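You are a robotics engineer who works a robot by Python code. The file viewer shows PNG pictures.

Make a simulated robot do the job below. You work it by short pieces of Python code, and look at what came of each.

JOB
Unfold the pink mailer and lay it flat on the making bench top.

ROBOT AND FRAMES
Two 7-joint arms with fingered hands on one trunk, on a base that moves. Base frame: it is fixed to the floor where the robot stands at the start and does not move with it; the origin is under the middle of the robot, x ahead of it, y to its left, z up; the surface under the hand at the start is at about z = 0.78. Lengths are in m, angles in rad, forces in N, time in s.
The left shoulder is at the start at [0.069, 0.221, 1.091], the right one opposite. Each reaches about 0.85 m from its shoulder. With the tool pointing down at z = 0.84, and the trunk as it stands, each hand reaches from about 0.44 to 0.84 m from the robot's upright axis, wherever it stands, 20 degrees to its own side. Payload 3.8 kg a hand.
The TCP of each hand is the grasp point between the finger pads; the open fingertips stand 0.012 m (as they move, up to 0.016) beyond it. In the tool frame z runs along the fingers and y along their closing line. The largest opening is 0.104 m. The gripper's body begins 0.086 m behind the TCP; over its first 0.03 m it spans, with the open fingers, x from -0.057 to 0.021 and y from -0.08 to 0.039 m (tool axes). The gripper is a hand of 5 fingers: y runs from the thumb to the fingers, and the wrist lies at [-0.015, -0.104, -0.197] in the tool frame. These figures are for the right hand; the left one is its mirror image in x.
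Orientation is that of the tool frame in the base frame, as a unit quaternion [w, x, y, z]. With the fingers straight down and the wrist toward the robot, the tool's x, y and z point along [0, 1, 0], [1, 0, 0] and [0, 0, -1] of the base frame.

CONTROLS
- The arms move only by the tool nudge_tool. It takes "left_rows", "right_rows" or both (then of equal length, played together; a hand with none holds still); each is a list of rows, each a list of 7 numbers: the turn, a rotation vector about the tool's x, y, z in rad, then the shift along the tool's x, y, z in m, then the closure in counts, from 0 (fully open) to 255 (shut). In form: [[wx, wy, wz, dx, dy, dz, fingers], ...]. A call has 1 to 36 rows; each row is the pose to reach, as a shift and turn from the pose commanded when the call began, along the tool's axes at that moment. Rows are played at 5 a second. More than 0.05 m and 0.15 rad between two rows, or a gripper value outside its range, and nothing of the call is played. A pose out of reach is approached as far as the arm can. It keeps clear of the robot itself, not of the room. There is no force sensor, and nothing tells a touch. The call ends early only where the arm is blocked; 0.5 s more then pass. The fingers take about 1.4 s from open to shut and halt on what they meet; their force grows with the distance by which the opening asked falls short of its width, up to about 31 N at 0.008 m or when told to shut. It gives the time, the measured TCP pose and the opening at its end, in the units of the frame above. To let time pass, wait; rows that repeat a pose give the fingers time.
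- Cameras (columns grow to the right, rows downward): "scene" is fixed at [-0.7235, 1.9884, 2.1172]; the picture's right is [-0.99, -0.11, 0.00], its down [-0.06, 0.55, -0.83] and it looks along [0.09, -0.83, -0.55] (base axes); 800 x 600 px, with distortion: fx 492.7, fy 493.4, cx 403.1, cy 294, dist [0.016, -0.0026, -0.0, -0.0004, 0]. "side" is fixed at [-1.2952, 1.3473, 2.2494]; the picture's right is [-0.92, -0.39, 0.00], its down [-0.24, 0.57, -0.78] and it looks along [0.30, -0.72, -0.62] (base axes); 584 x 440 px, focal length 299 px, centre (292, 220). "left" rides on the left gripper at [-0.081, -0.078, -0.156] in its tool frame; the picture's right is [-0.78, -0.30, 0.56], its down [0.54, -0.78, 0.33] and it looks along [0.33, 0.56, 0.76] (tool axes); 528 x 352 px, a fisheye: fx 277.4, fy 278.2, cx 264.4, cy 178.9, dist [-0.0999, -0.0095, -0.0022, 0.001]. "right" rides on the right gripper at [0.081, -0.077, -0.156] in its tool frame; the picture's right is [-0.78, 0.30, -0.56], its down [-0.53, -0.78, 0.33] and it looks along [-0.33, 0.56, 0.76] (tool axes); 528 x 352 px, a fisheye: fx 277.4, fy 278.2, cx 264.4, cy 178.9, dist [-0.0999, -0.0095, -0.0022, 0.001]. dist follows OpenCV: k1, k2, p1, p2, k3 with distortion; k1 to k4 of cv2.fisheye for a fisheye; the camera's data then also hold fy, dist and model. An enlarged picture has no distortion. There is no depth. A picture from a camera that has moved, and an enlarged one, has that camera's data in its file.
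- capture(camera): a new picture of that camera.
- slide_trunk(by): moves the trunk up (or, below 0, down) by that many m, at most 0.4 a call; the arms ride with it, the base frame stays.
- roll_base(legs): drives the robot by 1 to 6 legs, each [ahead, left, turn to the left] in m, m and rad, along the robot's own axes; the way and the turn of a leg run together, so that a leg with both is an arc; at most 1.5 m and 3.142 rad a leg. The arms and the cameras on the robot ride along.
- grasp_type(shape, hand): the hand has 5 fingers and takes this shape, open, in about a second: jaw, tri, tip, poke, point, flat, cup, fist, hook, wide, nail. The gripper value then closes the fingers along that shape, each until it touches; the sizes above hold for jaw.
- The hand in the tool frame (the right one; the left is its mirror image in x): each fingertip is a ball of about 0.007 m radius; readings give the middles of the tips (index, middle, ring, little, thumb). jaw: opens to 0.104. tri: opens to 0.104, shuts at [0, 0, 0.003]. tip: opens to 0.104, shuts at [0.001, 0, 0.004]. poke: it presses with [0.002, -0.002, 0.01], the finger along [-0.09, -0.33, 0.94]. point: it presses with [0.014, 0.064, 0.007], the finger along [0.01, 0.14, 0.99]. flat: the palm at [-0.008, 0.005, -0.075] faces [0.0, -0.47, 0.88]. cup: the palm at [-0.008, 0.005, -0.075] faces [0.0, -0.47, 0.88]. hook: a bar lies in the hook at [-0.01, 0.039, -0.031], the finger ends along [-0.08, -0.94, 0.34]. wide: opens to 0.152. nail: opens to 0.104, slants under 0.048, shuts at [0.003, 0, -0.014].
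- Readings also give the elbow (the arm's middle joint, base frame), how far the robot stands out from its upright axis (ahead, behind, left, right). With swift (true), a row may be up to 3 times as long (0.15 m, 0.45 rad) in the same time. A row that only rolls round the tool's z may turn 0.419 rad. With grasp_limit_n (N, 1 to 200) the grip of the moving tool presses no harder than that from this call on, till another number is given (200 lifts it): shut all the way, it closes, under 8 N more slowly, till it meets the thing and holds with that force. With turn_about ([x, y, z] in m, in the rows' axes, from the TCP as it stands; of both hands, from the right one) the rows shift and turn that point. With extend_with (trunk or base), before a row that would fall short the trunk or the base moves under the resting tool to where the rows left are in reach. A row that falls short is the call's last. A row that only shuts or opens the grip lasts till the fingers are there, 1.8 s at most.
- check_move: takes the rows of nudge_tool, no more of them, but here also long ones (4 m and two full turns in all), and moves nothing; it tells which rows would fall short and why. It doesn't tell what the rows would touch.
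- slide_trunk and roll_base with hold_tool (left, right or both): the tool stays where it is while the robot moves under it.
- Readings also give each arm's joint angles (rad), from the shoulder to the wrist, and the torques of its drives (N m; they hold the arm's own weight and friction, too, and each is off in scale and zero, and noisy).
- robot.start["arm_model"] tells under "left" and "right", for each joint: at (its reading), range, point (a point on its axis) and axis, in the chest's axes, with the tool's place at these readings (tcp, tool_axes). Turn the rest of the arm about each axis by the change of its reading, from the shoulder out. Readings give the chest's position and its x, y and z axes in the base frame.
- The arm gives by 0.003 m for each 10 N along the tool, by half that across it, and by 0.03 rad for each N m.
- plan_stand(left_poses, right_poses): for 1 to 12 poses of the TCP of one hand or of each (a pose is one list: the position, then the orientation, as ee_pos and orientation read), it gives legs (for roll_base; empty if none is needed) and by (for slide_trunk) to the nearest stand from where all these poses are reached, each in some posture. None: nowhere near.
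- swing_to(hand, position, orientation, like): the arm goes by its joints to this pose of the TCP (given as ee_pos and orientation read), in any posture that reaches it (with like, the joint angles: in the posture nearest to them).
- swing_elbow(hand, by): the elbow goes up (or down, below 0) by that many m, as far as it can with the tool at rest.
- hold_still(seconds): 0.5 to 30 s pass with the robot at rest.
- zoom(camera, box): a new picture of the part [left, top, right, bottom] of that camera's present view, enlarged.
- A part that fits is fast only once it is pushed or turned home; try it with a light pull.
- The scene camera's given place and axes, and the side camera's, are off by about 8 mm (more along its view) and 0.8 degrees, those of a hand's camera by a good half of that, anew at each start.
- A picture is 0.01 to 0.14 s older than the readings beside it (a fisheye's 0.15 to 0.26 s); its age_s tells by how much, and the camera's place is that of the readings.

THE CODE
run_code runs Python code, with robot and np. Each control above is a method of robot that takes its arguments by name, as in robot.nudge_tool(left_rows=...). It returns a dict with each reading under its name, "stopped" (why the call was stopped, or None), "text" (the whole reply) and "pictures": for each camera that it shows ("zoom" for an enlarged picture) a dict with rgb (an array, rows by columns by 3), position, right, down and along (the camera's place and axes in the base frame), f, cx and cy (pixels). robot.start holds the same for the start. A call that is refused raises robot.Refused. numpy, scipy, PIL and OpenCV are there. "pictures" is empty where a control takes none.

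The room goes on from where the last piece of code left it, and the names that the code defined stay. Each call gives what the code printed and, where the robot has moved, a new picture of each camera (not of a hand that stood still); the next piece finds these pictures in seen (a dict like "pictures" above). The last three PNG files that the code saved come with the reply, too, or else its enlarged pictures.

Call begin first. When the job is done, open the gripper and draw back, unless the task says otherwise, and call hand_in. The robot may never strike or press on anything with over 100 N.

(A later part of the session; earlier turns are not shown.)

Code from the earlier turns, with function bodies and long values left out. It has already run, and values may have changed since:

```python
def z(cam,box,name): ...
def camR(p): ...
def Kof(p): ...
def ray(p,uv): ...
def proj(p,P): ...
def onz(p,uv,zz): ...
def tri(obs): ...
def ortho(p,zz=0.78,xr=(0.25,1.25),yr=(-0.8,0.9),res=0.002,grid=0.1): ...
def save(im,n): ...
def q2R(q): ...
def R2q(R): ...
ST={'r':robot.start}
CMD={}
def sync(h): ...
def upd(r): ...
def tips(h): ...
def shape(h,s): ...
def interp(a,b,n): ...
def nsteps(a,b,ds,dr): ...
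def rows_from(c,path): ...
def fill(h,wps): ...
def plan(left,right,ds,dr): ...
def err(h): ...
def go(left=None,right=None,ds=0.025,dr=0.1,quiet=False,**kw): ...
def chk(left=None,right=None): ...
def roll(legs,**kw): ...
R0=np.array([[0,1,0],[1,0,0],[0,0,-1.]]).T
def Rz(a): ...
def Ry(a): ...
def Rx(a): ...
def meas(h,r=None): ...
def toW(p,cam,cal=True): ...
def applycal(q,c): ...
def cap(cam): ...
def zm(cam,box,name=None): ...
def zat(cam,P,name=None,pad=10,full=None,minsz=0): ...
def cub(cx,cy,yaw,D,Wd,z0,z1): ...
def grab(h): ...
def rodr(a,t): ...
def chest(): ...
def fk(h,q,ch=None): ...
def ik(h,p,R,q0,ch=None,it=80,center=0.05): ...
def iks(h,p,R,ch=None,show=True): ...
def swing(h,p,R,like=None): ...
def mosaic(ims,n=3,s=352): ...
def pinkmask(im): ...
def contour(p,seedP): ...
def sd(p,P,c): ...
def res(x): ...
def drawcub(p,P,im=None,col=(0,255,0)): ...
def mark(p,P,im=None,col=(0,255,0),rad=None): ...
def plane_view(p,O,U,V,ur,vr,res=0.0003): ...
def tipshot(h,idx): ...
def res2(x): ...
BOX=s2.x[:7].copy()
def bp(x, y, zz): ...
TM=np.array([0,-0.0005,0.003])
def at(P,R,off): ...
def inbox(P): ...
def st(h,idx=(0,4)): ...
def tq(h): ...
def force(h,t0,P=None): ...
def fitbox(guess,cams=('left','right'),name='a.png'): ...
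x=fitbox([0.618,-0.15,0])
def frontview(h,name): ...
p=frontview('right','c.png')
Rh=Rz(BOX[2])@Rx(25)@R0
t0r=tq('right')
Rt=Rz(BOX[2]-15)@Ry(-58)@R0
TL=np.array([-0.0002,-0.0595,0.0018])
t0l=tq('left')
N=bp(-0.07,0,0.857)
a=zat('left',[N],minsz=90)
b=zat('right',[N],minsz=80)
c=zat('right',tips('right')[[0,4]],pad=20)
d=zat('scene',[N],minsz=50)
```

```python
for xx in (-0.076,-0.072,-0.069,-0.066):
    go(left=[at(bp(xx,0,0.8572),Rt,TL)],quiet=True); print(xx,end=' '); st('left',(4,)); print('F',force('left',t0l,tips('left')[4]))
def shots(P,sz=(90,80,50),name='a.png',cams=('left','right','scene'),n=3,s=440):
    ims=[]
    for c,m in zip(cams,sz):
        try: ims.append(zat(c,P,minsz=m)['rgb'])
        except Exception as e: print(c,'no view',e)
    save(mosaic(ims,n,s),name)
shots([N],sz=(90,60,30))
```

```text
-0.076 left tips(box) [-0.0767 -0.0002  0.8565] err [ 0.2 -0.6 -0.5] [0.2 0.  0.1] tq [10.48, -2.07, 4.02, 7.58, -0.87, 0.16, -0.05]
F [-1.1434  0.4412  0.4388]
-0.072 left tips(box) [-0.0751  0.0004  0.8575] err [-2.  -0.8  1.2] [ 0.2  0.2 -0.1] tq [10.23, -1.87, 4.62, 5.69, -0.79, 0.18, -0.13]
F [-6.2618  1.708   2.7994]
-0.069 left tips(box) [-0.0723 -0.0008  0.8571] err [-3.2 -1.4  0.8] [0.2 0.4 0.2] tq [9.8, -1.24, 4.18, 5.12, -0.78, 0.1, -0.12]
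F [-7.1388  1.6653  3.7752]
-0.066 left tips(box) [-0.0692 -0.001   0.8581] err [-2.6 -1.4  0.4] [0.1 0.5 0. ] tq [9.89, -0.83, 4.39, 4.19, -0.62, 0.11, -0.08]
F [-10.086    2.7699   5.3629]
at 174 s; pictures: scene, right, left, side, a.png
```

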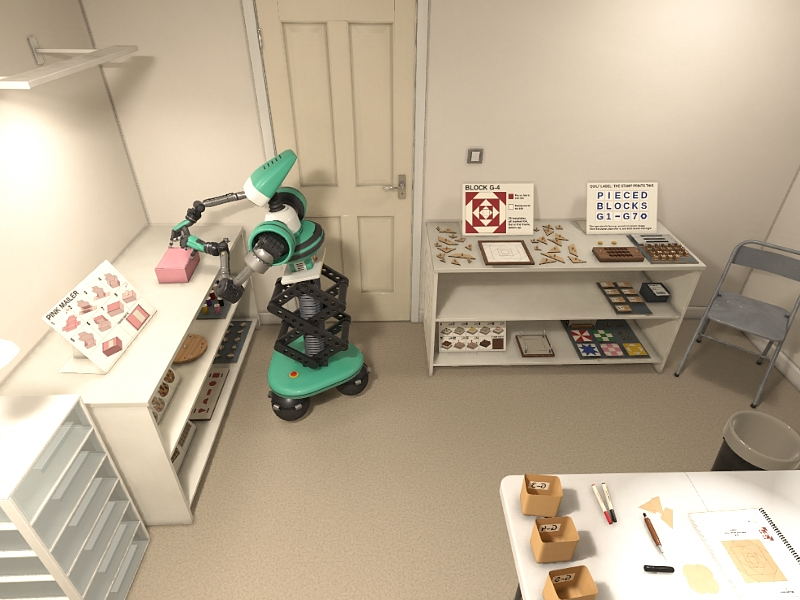

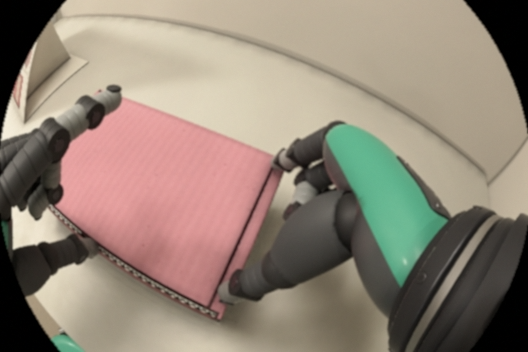

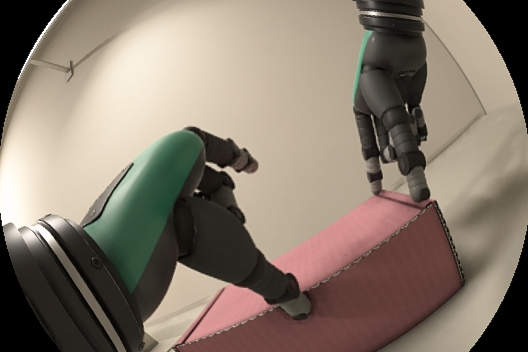

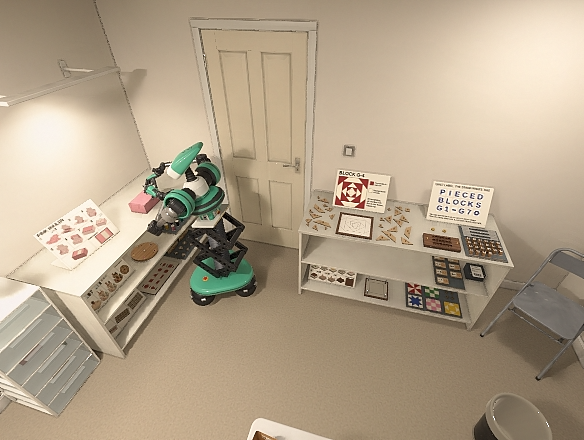

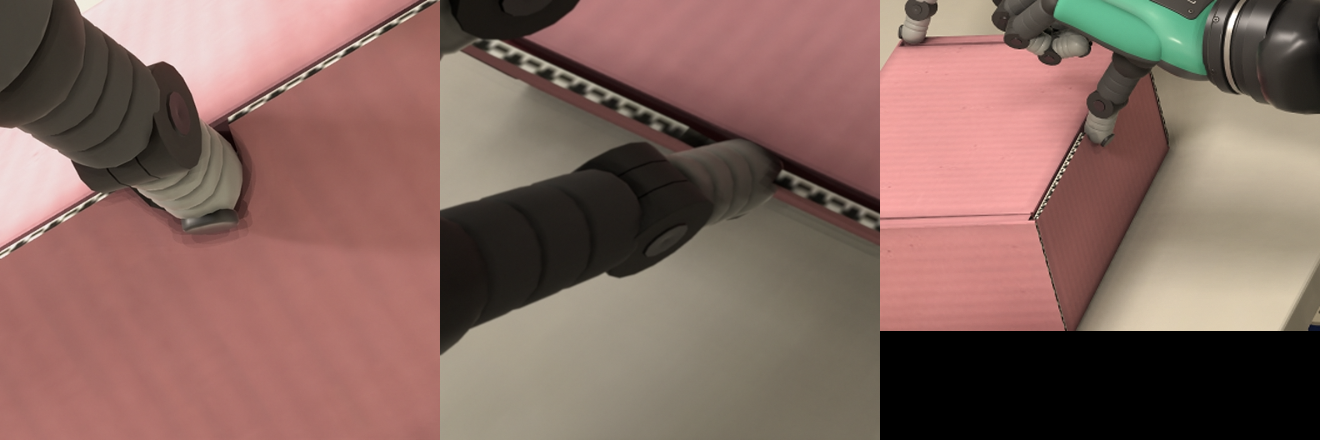

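```python
def arcpt(phi,r=0.133,dz=-0.0058):
    a=np.radians(phi); return bp(0.067-r*np.cos(a)+dz*np.sin(a),0,0.863+r*np.sin(a)+dz*np.cos(a))
go(left=[at(arcpt(a),Rt,TL) for a in (1,2,3,4,5.5)],ds=0.003); st('left',(4,)); print('F',force('left',t0l,tips('left')[4]))
shots([N+[0,0,0.008]],sz=(130,90,40))
```

```text
left p [ 0.5921 -0.1579  0.9199] err mm/deg [-0.2 -0.8 -1.5] [ 0.2 -0.   0. ] w 0.0916
left tips(box) [-0.0654 -0.0007  0.8695] err [-0.2 -0.8 -1.5] [ 0.2 -0.   0. ] tq [10.25, -2.19, 4.14, 7.25, -0.93, 0.18, 0.0]
F [-2.3166  0.9467  0.685 ]
at 181 s; pictures: scene, left, side, a.png
```

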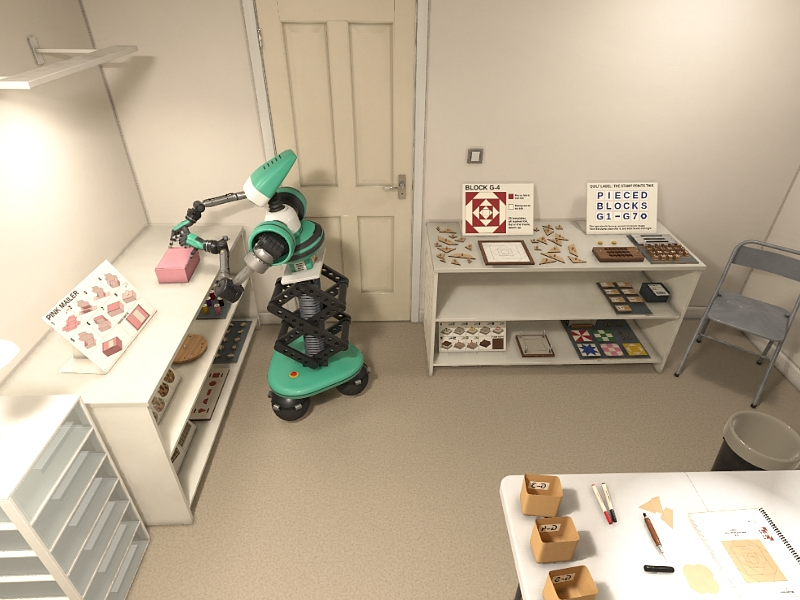

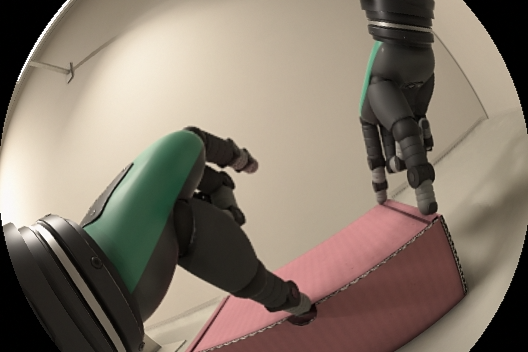

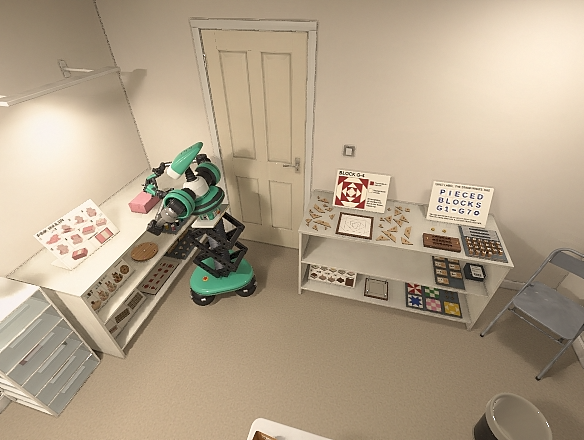

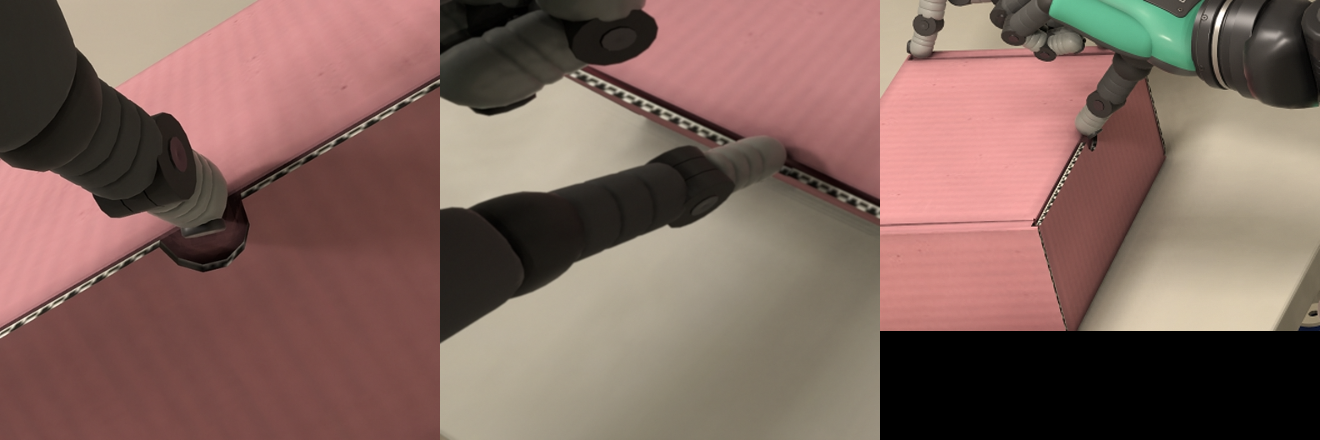

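```python
go(left=[at(bp(-0.085,0,0.885),Rt,TL),((0.50,0.0,0.96),Rz(-25)@Ry(-10)@R0)],ds=0.03,dr=0.14)
go(right=[at(bp(0,-0.1125,0.89),Rh,TM),((0.62,-0.30,0.96),Rz(40)@Rx(10)@R0)],ds=0.03,dr=0.14)
x=fitbox(BOX[:3],name='b.png'); BOX[:3]=x
def topview(h,name,zz=0.8646,ur=(-0.13,0.13),vr=(-0.085,0.085),res=0.0003):
    Rb=Rz(BOX[2]); p=zat(h,[bp(v,-u,zz) for u in ur for v in vr],pad=2)
    im=plane_view(p,bp(0,0,zz),-Rb[:,1],Rb[:,0],ur,vr,res)
    if name: save(im,name)
    return im
topview('right','a.png')
for yaw in (90,75):
    print(yaw); iks('right',*at(bp(0.071,0,0.865),Rz(BOX[2]+yaw)@R0,TM))
```

```text
left p [0.4976 0.0002 0.9589] err mm/deg [-2.4  0.2 -1.1] [ 0.1 -0.3 -0.2] w 0.0923
right p [ 0.6211 -0.2985  0.9586] err mm/deg [ 1.1  1.5 -1.4] [0.3 0.2 0.3] w 0.0952
[ 0.6334 -0.1464  3.2241] 1.3164542457183184
90
75
at 191 s; pictures: scene, right, left, side, b.png, a.png
```

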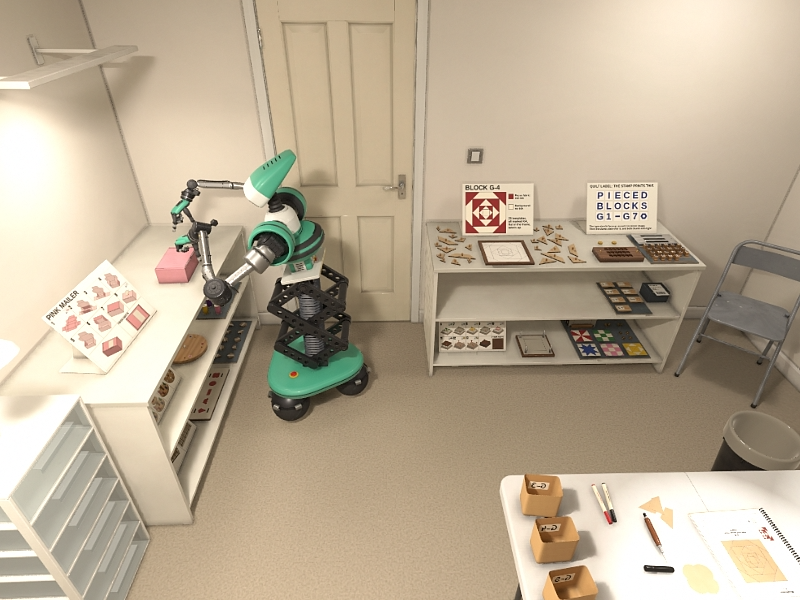

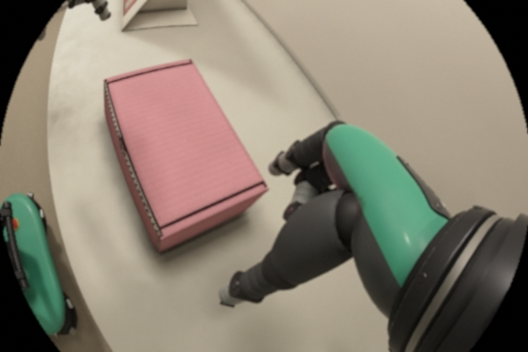

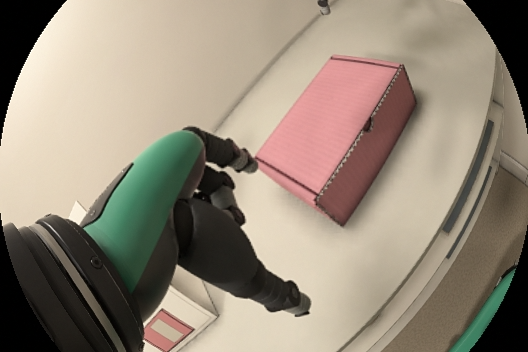

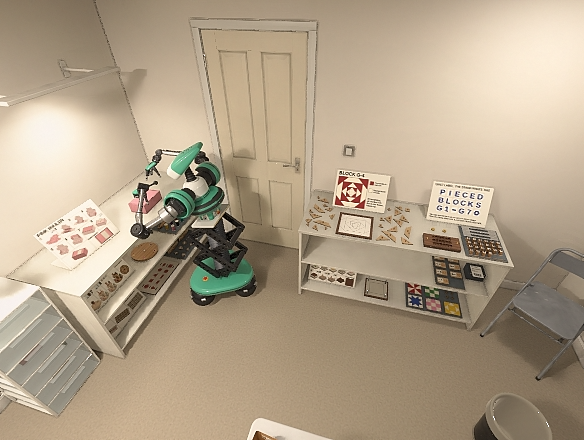

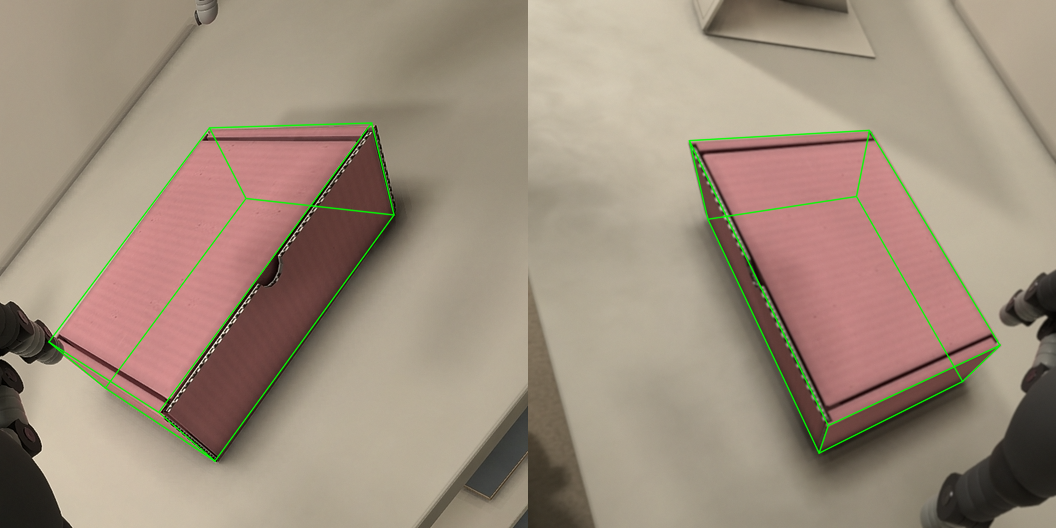

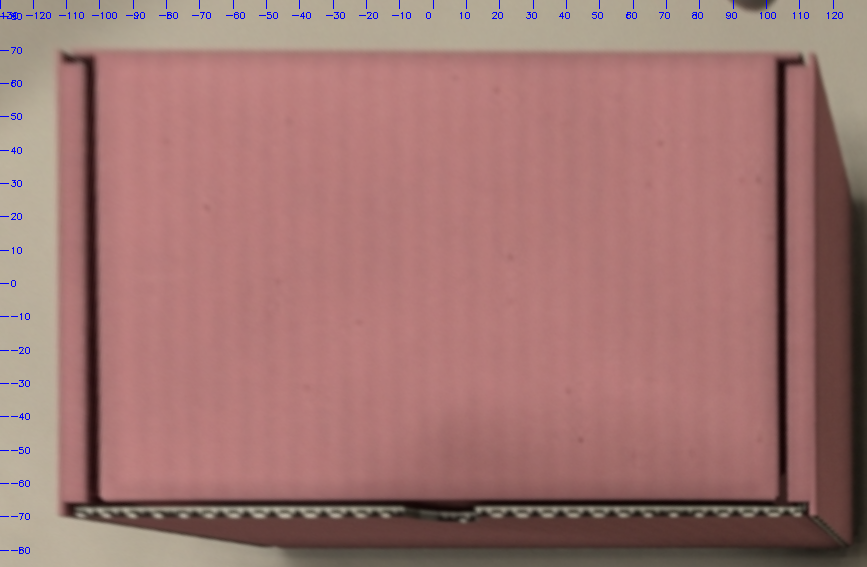

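```python
pr=cap('right'); ps=zm('scene',[180,310,400,450])
ims=[]
for zz in (0.07,0.2):
    ims.append(ortho(pr,zz,xr=(-0.1,0.6),yr=(-0.5,0.4),res=0.002)); ims.append(ortho(ps,zz,xr=(-0.1,0.6),yr=(-0.5,0.4),res=0.002))
save(mosaic(ims,2,450),'a.png'); save(ps['rgb'],'b.png')
cp,cR=chest()
for dx in (0.03,0.05,0.07):
    ch=(cp+[dx,-0.03,0],cR); print(dx)
    iks('right',*at(bp(0.071,0,0.865),Rz(BOX[2]+90)@R0,TM),ch=ch)
    print(' L'); iks('left',*at(bp(-0.073,0,0.857),Rt,TL),ch=ch)
```

```text
0.03
 L
   [ 0.63  0.24 -1.01  1.94 -0.92 -0.99  1.2 ] mg 0.57 elbow [0.23 0.18 0.83]
   [ 0.6   0.22 -0.98  1.94  2.21  0.96 -1.97] mg 0.57 elbow [0.22 0.17 0.83]
   [ 2.31 -0.22 -2.53  1.94 -2.86  1.59 -0.46] mg 0.00 elbow [0.35 0.05 1.21]
0.05
   [ 1.59  0.14 -1.01  0.54  1.64 -1.49 -1.3 ] mg 0.50 elbow [ 0.41 -0.33  1.05]
   [ 1.7   0.17 -1.44  0.54 -1.09  1.39  1.81] mg 0.50 elbow [ 0.41 -0.33  1.07]
   [ 1.84 -0.37  1.95  0.54  1.86  1.58  1.34] mg 0.03 elbow [ 0.4  -0.23  1.1 ]
 L
   [ 0.57  0.24 -1.01  1.99 -0.95 -1.01  1.17] mg 0.52 elbow [0.23 0.18 0.83]
   [ 0.55  0.23 -0.99  1.99  2.18  0.99 -1.99] mg 0.52 elbow [0.23 0.17 0.82]
   [ 2.31 -0.21 -2.5   1.99 -2.86  1.65 -0.47] mg 0.00 elbow [0.37 0.05 1.21]
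0.07
   [ 1.7   0.31 -1.48  0.8  -1.07  1.31  1.92] mg 0.69 elbow [ 0.42 -0.37  1.07]
   [ 1.53  0.27 -1.07  0.81  1.69 -1.45 -1.18] mg 0.56 elbow [ 0.42 -0.36  1.03]
 L
   [ 0.51  0.24 -1.02  2.05 -0.99 -1.02  1.14] mg 0.47 elbow [0.24 0.18 0.82]
   [ 0.5   0.23 -1.01  2.05  2.14  1.01 -2.  ] mg 0.47 elbow [0.23 0.17 0.82]
   [ 2.33 -0.24 -2.49  2.05 -2.82  1.7  -0.45] mg 0.04 elbow [0.39 0.05 1.22]
at 194 s; pictures: a.png, b.png
```

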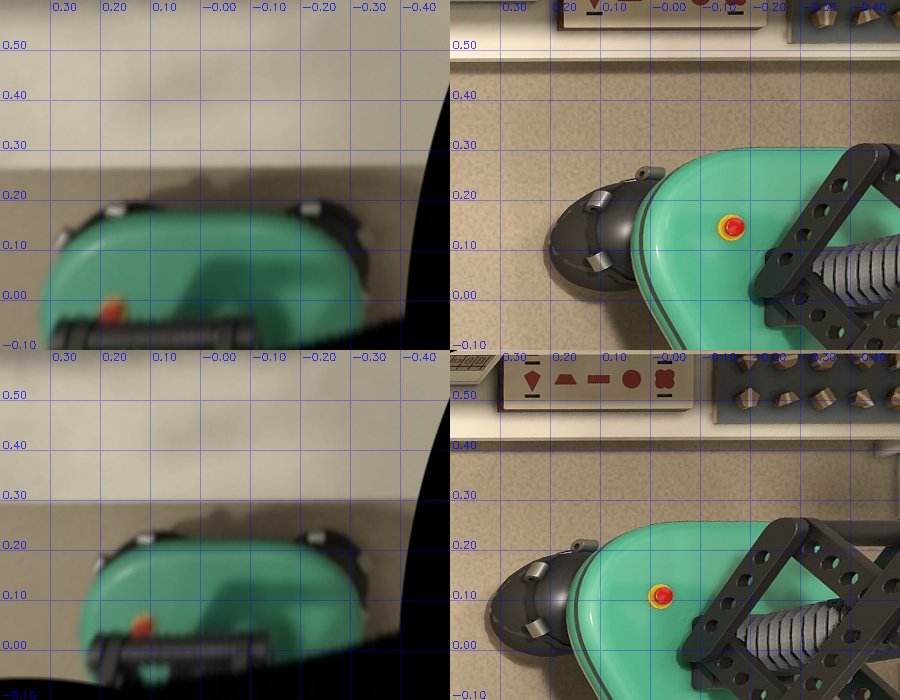

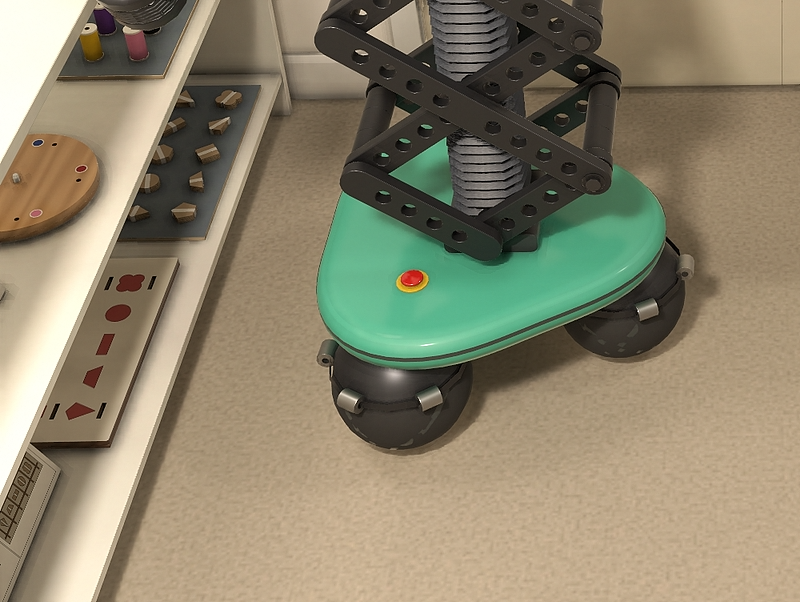

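```python
go(left=[((0.47,0.06,0.99),Rz(-25)@R0)],right=[((0.56,-0.26,0.99),Rz(55)@R0)],ds=0.03,dr=0.14)
roll([[0.08,-0.04,0.0]])
print(meas('left')[0],meas('right')[0],ST['r']['left_elbow'],ST['r']['right_elbow'])
x=fitbox(BOX[:3],name='b.png'); BOX[:3]=x
```

```text
left p [0.4676 0.0584 0.9904] err mm/deg [-2.4 -1.6  0.4] [ 0.3 -0.1  0. ] w 0.0923
right p [ 0.5617 -0.2591  0.9887] err mm/deg [ 1.7  0.9 -1.3] [-0.  -0.1  0.1] w 0.0952
None [0.0908, -0.0911, 0.138]
[0.549  0.0189 0.9895] [ 0.6435 -0.3003  0.9882] [0.2979, 0.3593, 0.9951] [0.3919, -0.509, 1.1061]
[ 0.6331 -0.1462  3.5805] 0.906145050197909
at 202 s; pictures: scene, right, left, side, b.png
```

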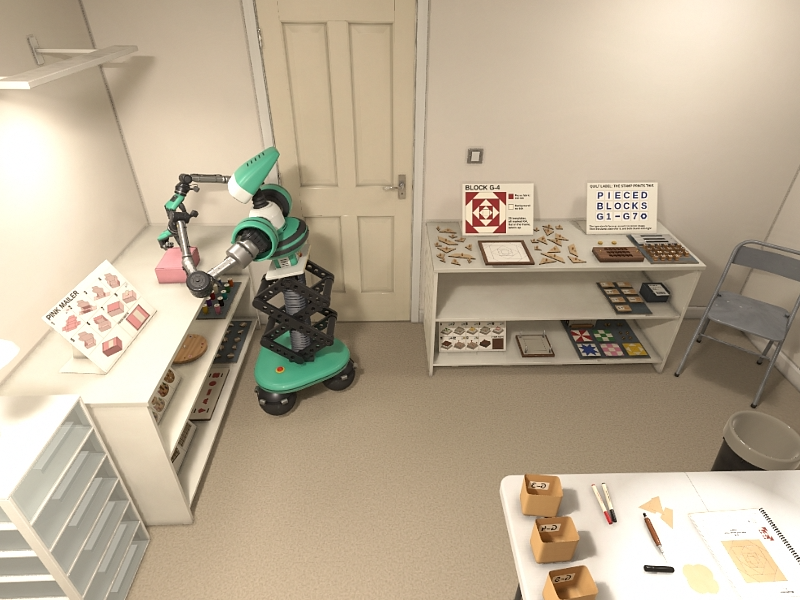

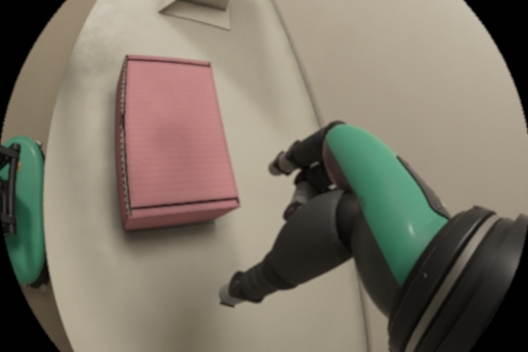

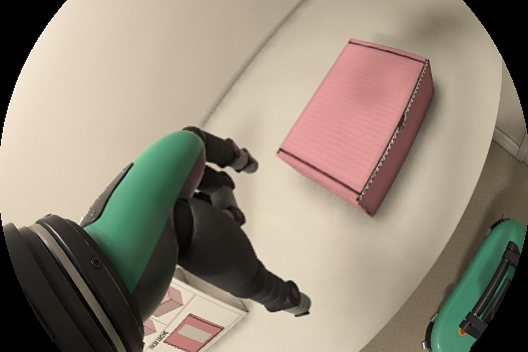

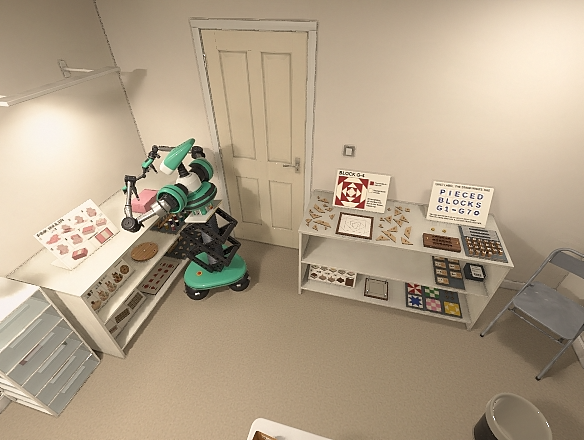

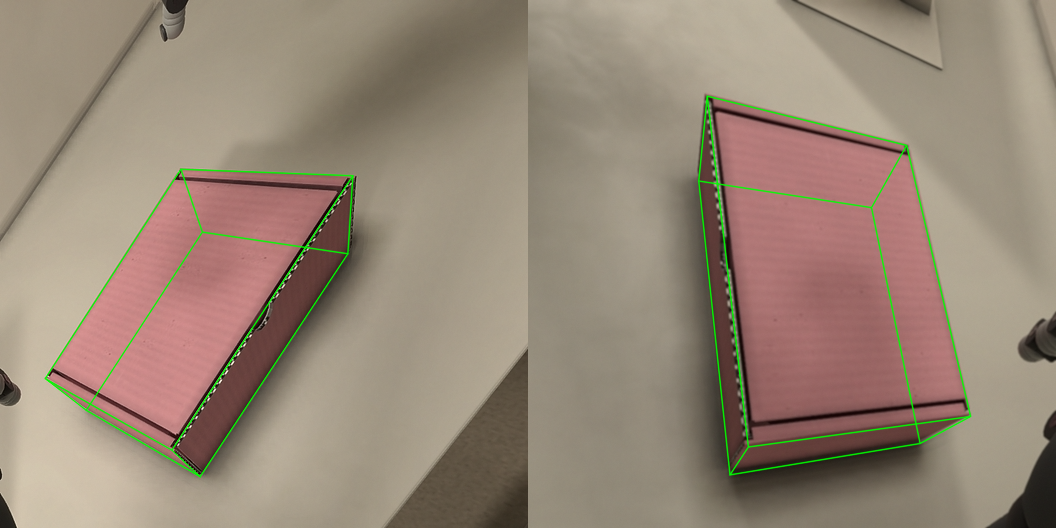

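```python
Rb_=Rz(BOX[2]+90)@R0
chk(right=[at(bp(0.0712,0,0.92),Rb_,TM),at(bp(0.0712,0,0.86),Rb_,TM)])
go(right=[at(bp(0.0712,0,0.92),Rb_,TM),at(bp(0.0712,0,0.878),Rb_,TM)],ds=0.02); st('right'); t0r=tq('right')
e=inbox(tips('right')[[0,4]].mean(0))-[0.0712,0,0.878]; print(e)
for zz in (0.871,0.867,0.862):
    go(right=[at(bp(0.0712-0.5*e[0],0,zz),Rb_,TM)],quiet=True); print(zz,end=' '); st('right'); print(force('right',t0r))
shots([bp(0.07,-0.06,0.87),bp(0.07,0.06,0.87)],sz=(120,120,40))
```

```text
every row is in reach
right fingertips at the last pose, as now bent (base frame): [[0.705, 0.007, 0.86], [0.725, -0.047, 0.911], [0.741, -0.047, 0.92], [0.752, -0.045, 0.926], [0.726, -0.099, 0.861]]
right p [ 0.7036 -0.1405  0.8814] err mm/deg [-0.5  0.8  0.4] [-0.1 -0.1 -0.2] w 0.0952
right tips(box) [0.0703 0.054  0.8776] [ 0.0709 -0.0528  0.8788] err [-0.5  0.8  0.4] [-0.1 -0.1 -0.2] tq [17.8, 1.76, 7.78, 0.52, 0.99, 0.18, 0.08]
[-0.0006  0.0006  0.0002]
0.871 right tips(box) [0.0697 0.0553 0.871 ] [ 0.0702 -0.0515  0.8722] err [-1.5  2.   0.8] [-0.1 -0.1 -0.2] tq [16.87, 0.63, 7.23, 0.58, 0.82, 0.2, -0.05]
[-0.3435 -0.9134  2.3292]
0.867 right tips(box) [0.0699 0.0576 0.8693] [ 0.07   -0.0511  0.8707] err [-1.8  2.4  3.4] [-0.  -0.2 -0.2] tq [15.51, 0.52, 6.52, 0.64, 0.58, 0.03, -0.05]
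[ 0.0596 -0.8419  4.6375]
0.862 right tips(box) [0.0697 0.0579 0.8692] [ 0.0693 -0.0517  0.8698] err [-2.   2.7  8.2] [ 0.1 -0.3 -0.3] tq [11.11, 0.2, 3.58, 0.79, -0.07, -0.57, -0.03]
[ 1.7197 -0.8236 12.3226]
at 213 s; pictures: scene, right, side, a.png
```

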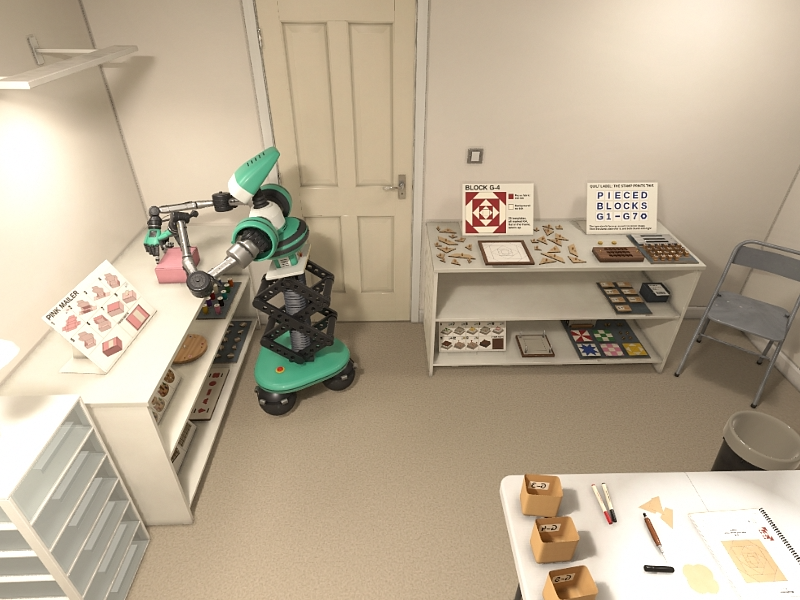

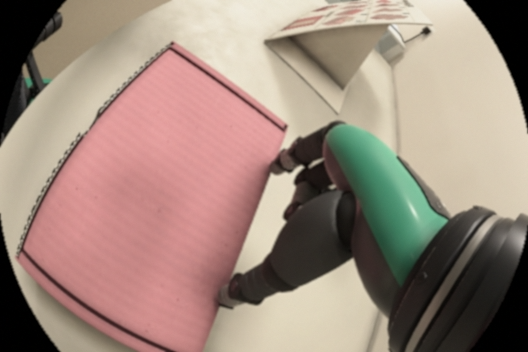

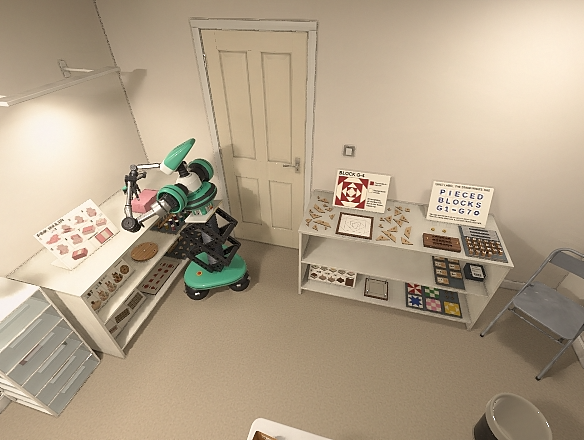

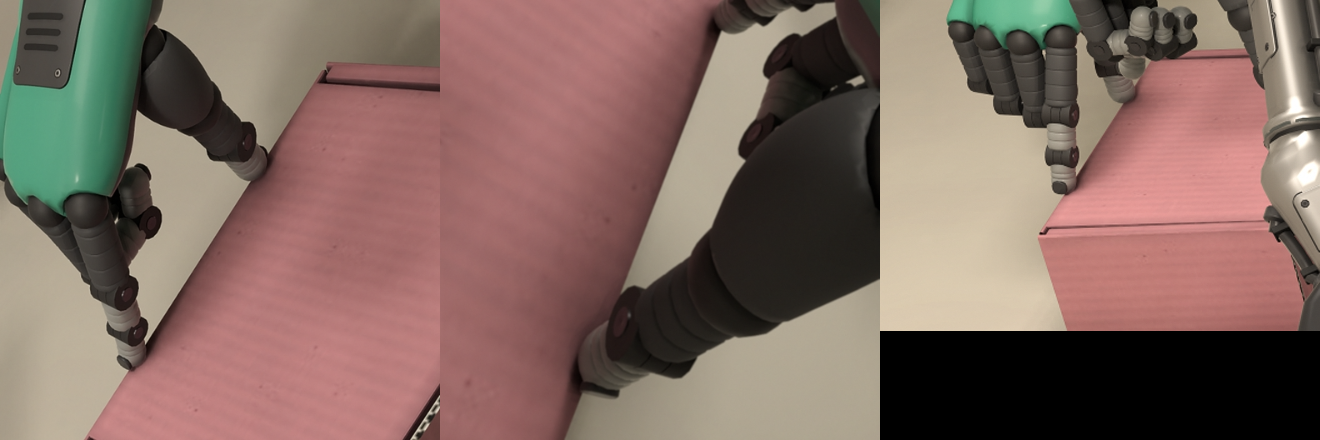

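```python
go(right=[(CMD['right'][0]-Rz(BOX[2])@[0.0015,0,0],)],quiet=True); st('right')
go(left=[((0.50,-0.02,0.96),Rz(-20)@Ry(-25)@R0,100)],ds=0.03,dr=0.12)
print(ST['r']['left_fingertips'])
TL=np.array(ST['r']['left_fingertips'][4]); Rt=Rz(BOX[2]-12)@Ry(-52)@R0
chk(left=[at(bp(-0.11,0.03,0.90),Rt,TL),at(bp(-0.073,0,0.857),Rt,TL),at(bp(-0.04,0,0.94),Rt,TL)])
go(left=[at(bp(-0.115,0.03,0.90),Rt,TL),at(bp(-0.10,0,0.862),Rt,TL),at(bp(-0.084,0,0.857),Rt,TL)],ds=0.02); st('left',(4,)); t0l=tq('left'); print(ST['r']['left_joint angles'],ST['r']['left_elbow'])
N=bp(-0.07,0,0.857)
p=zat('left',[N],minsz=90)
im=mark(p,[bp(-0.0696,y,zz) for y,zz in [(0.011,0.861),(-0.011,0.861),(0,0.850)]]); im=mark(p,tips('left')[4],im,rad=0.007)
save(mosaic([im,zat('scene',[N],minsz=30)['rgb']],2,528),'a.png')
```

```text
right tips(box) [0.0709 0.0518 0.8697] [ 0.0716 -0.0506  0.8717] err [0.6 2.4 9.5] [ 0.2 -0.4 -0.2] tq [10.85, 1.15, 2.4, 0.65, 0.07, -0.77, -0.06]
left p [ 0.5197 -0.0036  0.9735] err mm/deg [19.7 16.4 13.5] [ 4.1  9.5 -2.2] w 0.0731
[[-0.0002, 0.0422, 0.004], [0.0095, -0.0043, -0.0469], [0.0253, -0.0075, -0.0553], [0.0363, -0.0074, -0.0602], [0.0001, -0.0454, 0.0033]]
left hand would fall short: row 1 (row 1: joint 4 at its end (1 is at the shoulder); short by 0.108 m and 0.471 rad; another posture of the arm reaches the last pose; with extend_with the robot looks for a place from which the rows are in reach)
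left fingertips at the last pose, as now bent (base frame): [[0.683, -0.058, 0.987], [0.615, -0.045, 0.994], [0.608, -0.029, 0.999], [0.604, -0.017, 1.003], [0.617, -0.052, 0.929]]
left p [ 0.5231 -0.0085  0.9714] err mm/deg [-51.2 146.8  76.6] [  9.7  34.9 -12.8] w 0.0648
left tips(box) [-0.1347  0.1603  0.9571] err [-51.2 146.8  76.6] [  9.7  34.9 -12.8] tq [8.16, 2.18, 4.04, 1.68, -0.68, 0.51, -0.01]
[1.004, 0.883, -0.644, 2.508, 0.757, -1.506, 0.813] [0.2557, 0.3714, 0.9687]
at 219 s; pictures: scene, right, left, side, a.png
```

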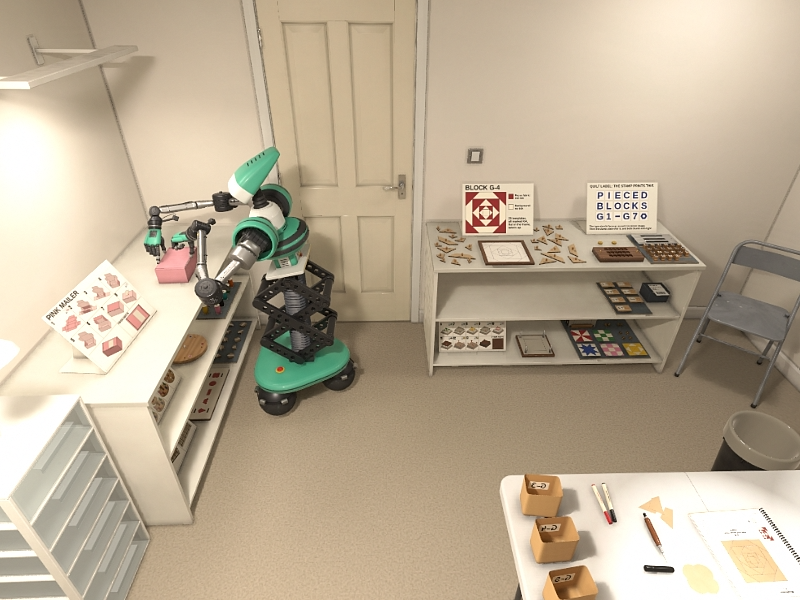

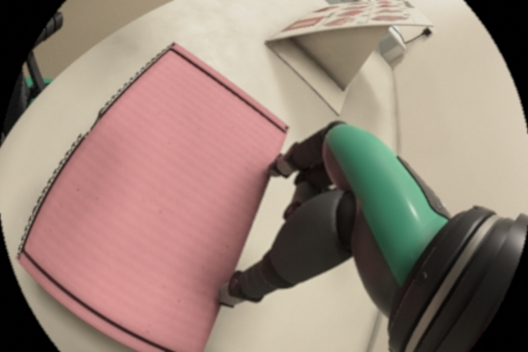

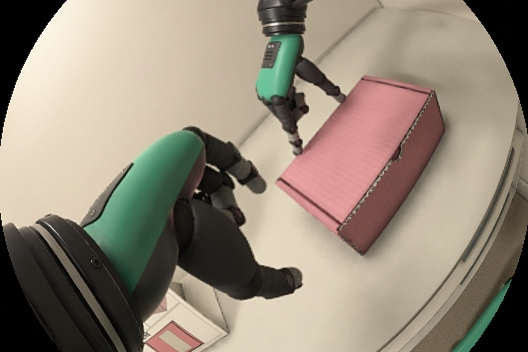

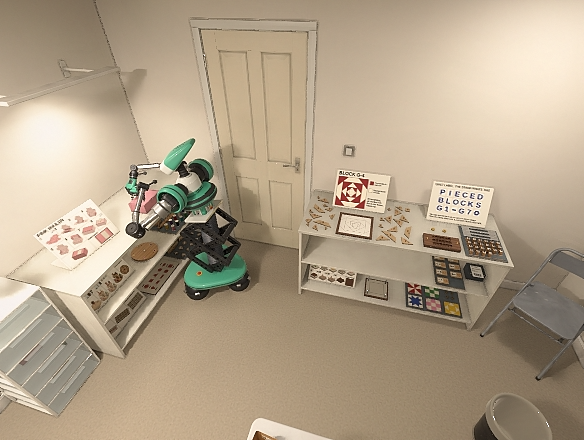

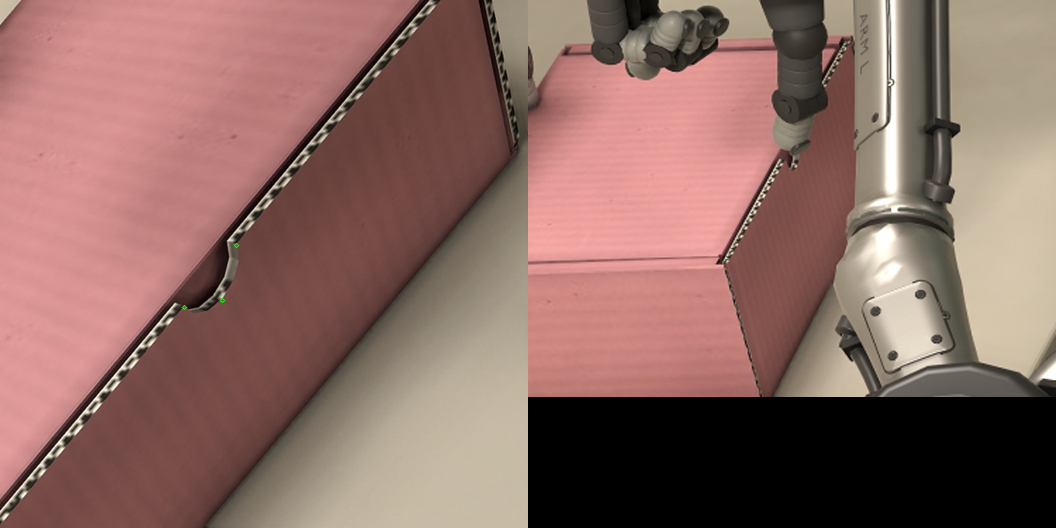

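```python
print(ST['r']['text'][:500])
sync('left')
class Short(Exception): pass
def go(left=None,right=None,ds=0.025,dr=0.1,quiet=False,check=True,tol=0.015,**kw):
    paths=plan(left,right,ds,dr)
    N=len(next(iter(paths.values())))
    if check:
        idx=sorted(set(np.linspace(0,N-1,min(N,36)).round().astype(int)))
        t=robot.check_move(**{h+'_rows':rows_from(CMD[h],[paths[h][i] for i in idx]) for h in paths})['text']
        if 'fall short' in t: raise Short(t[:700])
    for s in range(0,N,36):
        args={h+'_rows':rows_from(CMD[h],paths[h][s:s+36]) for h in paths}
        r=upd(robot.nudge_tool(**args,**kw))
        for h in paths: CMD[h]=list(paths[h][s:s+36][-1])
        bad=[h for h in paths if np.linalg.norm(err(h)[0])>tol*1000]
        head=r['text'].split('clock:')[0].strip()
        if head: print('NOTE',head[:400])
        if r['stopped'] or bad or 'short' in head:
            for h in paths: print(h,'err',*err(h)); sync(h)
            raise Short('stopped: %s'%r['stopped'])
    if not quiet:
        for h in paths: print(h,'p',meas(h)[0],'err',*[np.round(e,1) for e in err(h)],'w',r[h+'_width'])
    return r
go(left=[((0.55,-0.07,0.96),None)],ds=0.03)
TL=np.array(ST['r']['left_fingertips'][4]); print(ST['r']['left_fingertips'])
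go(left=[at(bp(-0.105,0.0,0.90),Rz(BOX[2]-12)@Ry(-30)@R0,TL),at(bp(-0.10,0,0.862),Rt,TL),at(bp(-0.084,0,0.857),Rt,TL)],ds=0.02); st('left',(4,)); t0l=tq('left'); print(ST['r']['left_joint angles'],ST['r']['left_elbow'])
p=zat('left',[N],minsz=90)
im=mark(p,[bp(-0.0696,y,zz) for y,zz in [(0.011,0.861),(-0.011,0.861),(0,0.850)]]); im=mark(p,tips('left')[4],im,rad=0.007)
save(mosaic([im,zat('scene',[N],minsz=30)['rgb']],2,528),'a.png')
```

```text
clock: 218.9
left_ee_pos: [0.5195, 0.062, 0.9714]
left_orientation: [0.107, 0.781, 0.609, 0.087]
left_width: 0.0648
left_shape: tip
left_fingertips: [[-0.0003, 0.0387, 0.0038], [0.0095, -0.0043, -0.0469], [0.0253, -0.0075, -0.0553], [0.0359, -0.0083, -0.062], [-0.0001, -0.0397, 0.0036]]
left_joint angles: [1.004, 0.883, -0.644, 2.508, 0.757, -1.506, 0.813]
left_joint torques: [8.16, 2.18, 4.04, 1.68, -0.68, 0.51, -0.01]
left_elbow: [0.2557, 0.3714, 0.9687]
left hand out of reach, approached as f
left p [ 0.5519 -0.0714  0.9608] err [ 1.9 -1.4  0.8] [-0.   0.   0.1] w 0.0648
[[-0.0003, 0.0387, 0.0038], [0.0095, -0.0043, -0.0469], [0.0253, -0.0075, -0.0553], [0.0359, -0.0083, -0.062], [-0.0001, -0.0397, 0.0036]]
left p [ 0.5719 -0.1549  0.8895] err [ 1.2 -0.3 -1. ] [ 0.3  0.2 -0. ] w 0.0648
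left tips(box) [-0.0829 -0.0002  0.8561] err [ 1.2 -0.3 -1. ] [ 0.3  0.2 -0. ] tq [8.69, -0.99, 4.2, 6.57, -0.94, 0.22, -0.06]
[1.03, 0.443, -1.492, 2.135, -0.668, -1.473, 1.431] [0.3167, 0.2666, 0.9064]
at 223 s; pictures: scene, left, side, a.png
```

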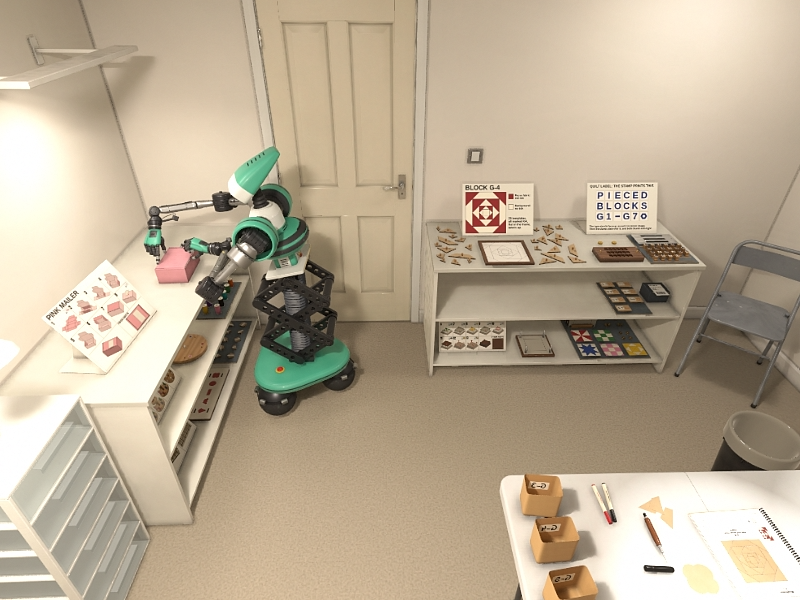

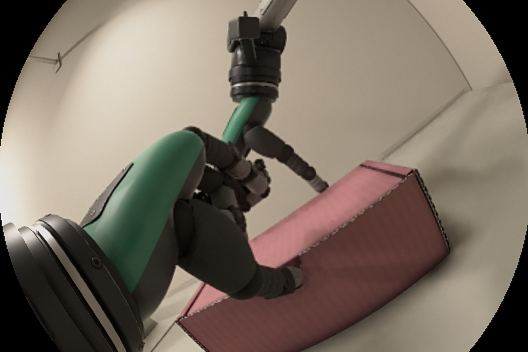

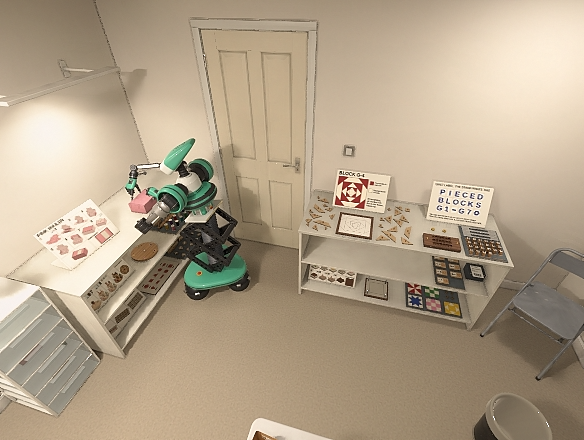

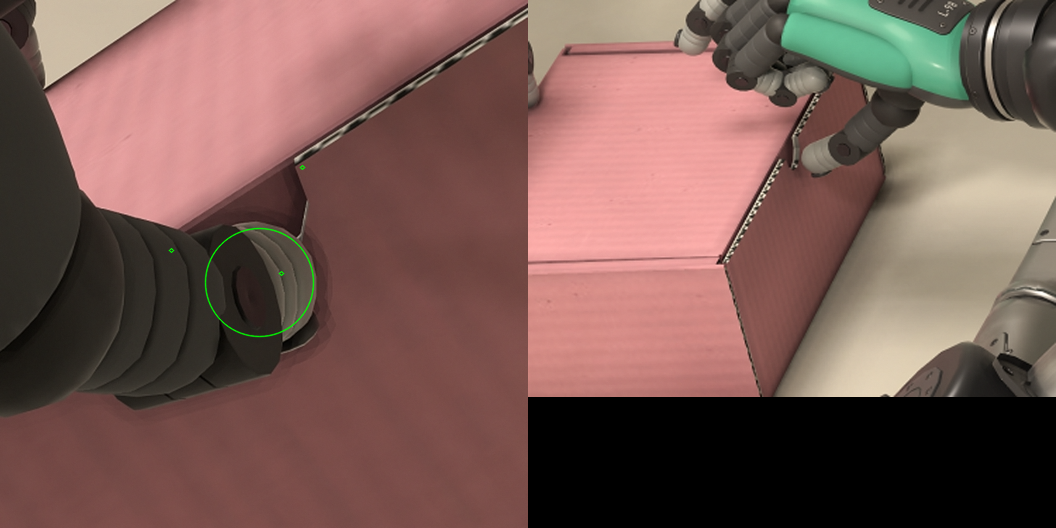

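```python
KEYS=('clock','left_','right_','trunk travel','robot x','stands out','chest ')
def extra(r): return ' | '.join(l for l in r['text'].split('\n') if l.strip() and not l.startswith(KEYS))
def go(left=None,right=None,ds=0.025,dr=0.1,quiet=False,check=True,tol=0.02,**kw):
    paths=plan(left,right,ds,dr)
    N=len(next(iter(paths.values())))
    if check:
        idx=sorted(set(np.linspace(0,N-1,min(N,36)).round().astype(int)))
        t=robot.check_move(**{h+'_rows':rows_from(CMD[h],[paths[h][i] for i in idx]) for h in paths})['text']
        if 'fall short' in t: raise Short(t[:500])
    for s in range(0,N,36):
        args={h+'_rows':rows_from(CMD[h],paths[h][s:s+36]) for h in paths}
        r=upd(robot.nudge_tool(**args,**kw))
        for h in paths: CMD[h]=list(paths[h][s:s+36][-1])
        bad=[h for h in paths if np.linalg.norm(err(h)[0])>tol*1000]
        ex=extra(r)
        if ex and not ex.startswith('at '): print('NOTE',ex[:400])
        if r['stopped'] or bad or 'out of reach' in ex:
            for h in paths: print(h,'err',*err(h)); sync(h)
            raise Short('stopped: %s'%r['stopped'])
    if not quiet:
        for h in paths: print(h,'p',meas(h)[0],'err',*[np.round(e,1) for e in err(h)],'w',r[h+'_width'])
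    return r
for xx in (-0.076,-0.072,-0.069,-0.066):
    go(left=[at(bp(xx,0,0.8575),Rt,TL)],quiet=True); print(xx,end=' '); st('left',(4,)); print('F',force('left',t0l,tips('left')[4]),'R',inbox(tips('right')[[0,4]])[:,0],force('right',t0r))
shots([N],sz=(90,60,25))
```

```text
NOTE left joints allow a turn about the tool's z of: [2.094, -1.571]
-0.076 left tips(box) [-0.0762 -0.0014  0.8569] err [ 1.3 -1.4 -0.3] [0.4 0.5 0.1] tq [9.31, 0.69, 4.73, 5.47, -0.93, 0.06, -0.08]
F [-3.4128 -0.1336  1.2785] R [0.0701 0.0697] [ 2.7058 -1.1517 10.2765]
NOTE left joints allow a turn about the tool's z of: [2.094, -1.571]
-0.072 left tips(box) [-0.0755 -0.0012  0.856 ] err [-0.8 -1.1 -0.5] [0.2 0.5 0. ] tq [9.4, 1.05, 4.94, 3.35, -1.03, 0.01, -0.1]
F [-8.9247  1.0056  3.4639] R [0.0698 0.0694] [ 2.6927 -1.2091  9.3338]
NOTE left joints allow a turn about the tool's z of: [2.094, -1.571]
-0.069 left tips(box) [-0.0719  0.0013  0.8561] err [-0.8 -0.5 -0.2] [ 0.3  0.7 -0. ] tq [10.0, 0.09, 5.46, 3.57, -1.37, 0.13, -0.02]
F [-9.4885  1.6366  1.9196] R [0.0701 0.0711] [ 3.2953 -1.6592  9.9755]
NOTE left joints allow a turn about the tool's z of: [2.094, -1.571]
-0.066 left tips(box) [-0.0693  0.001   0.8578] err [-2.1 -0.4 -0.4] [ 0.3  0.6 -0. ] tq [10.19, 0.59, 5.14, 4.12, -1.25, 0.3, 0.03]
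F [-8.6871  2.1331  1.8943] R [0.0701 0.0701] [ 3.7694 -0.8057  9.0156]
at 225 s; pictures: scene, left, side, a.png
```

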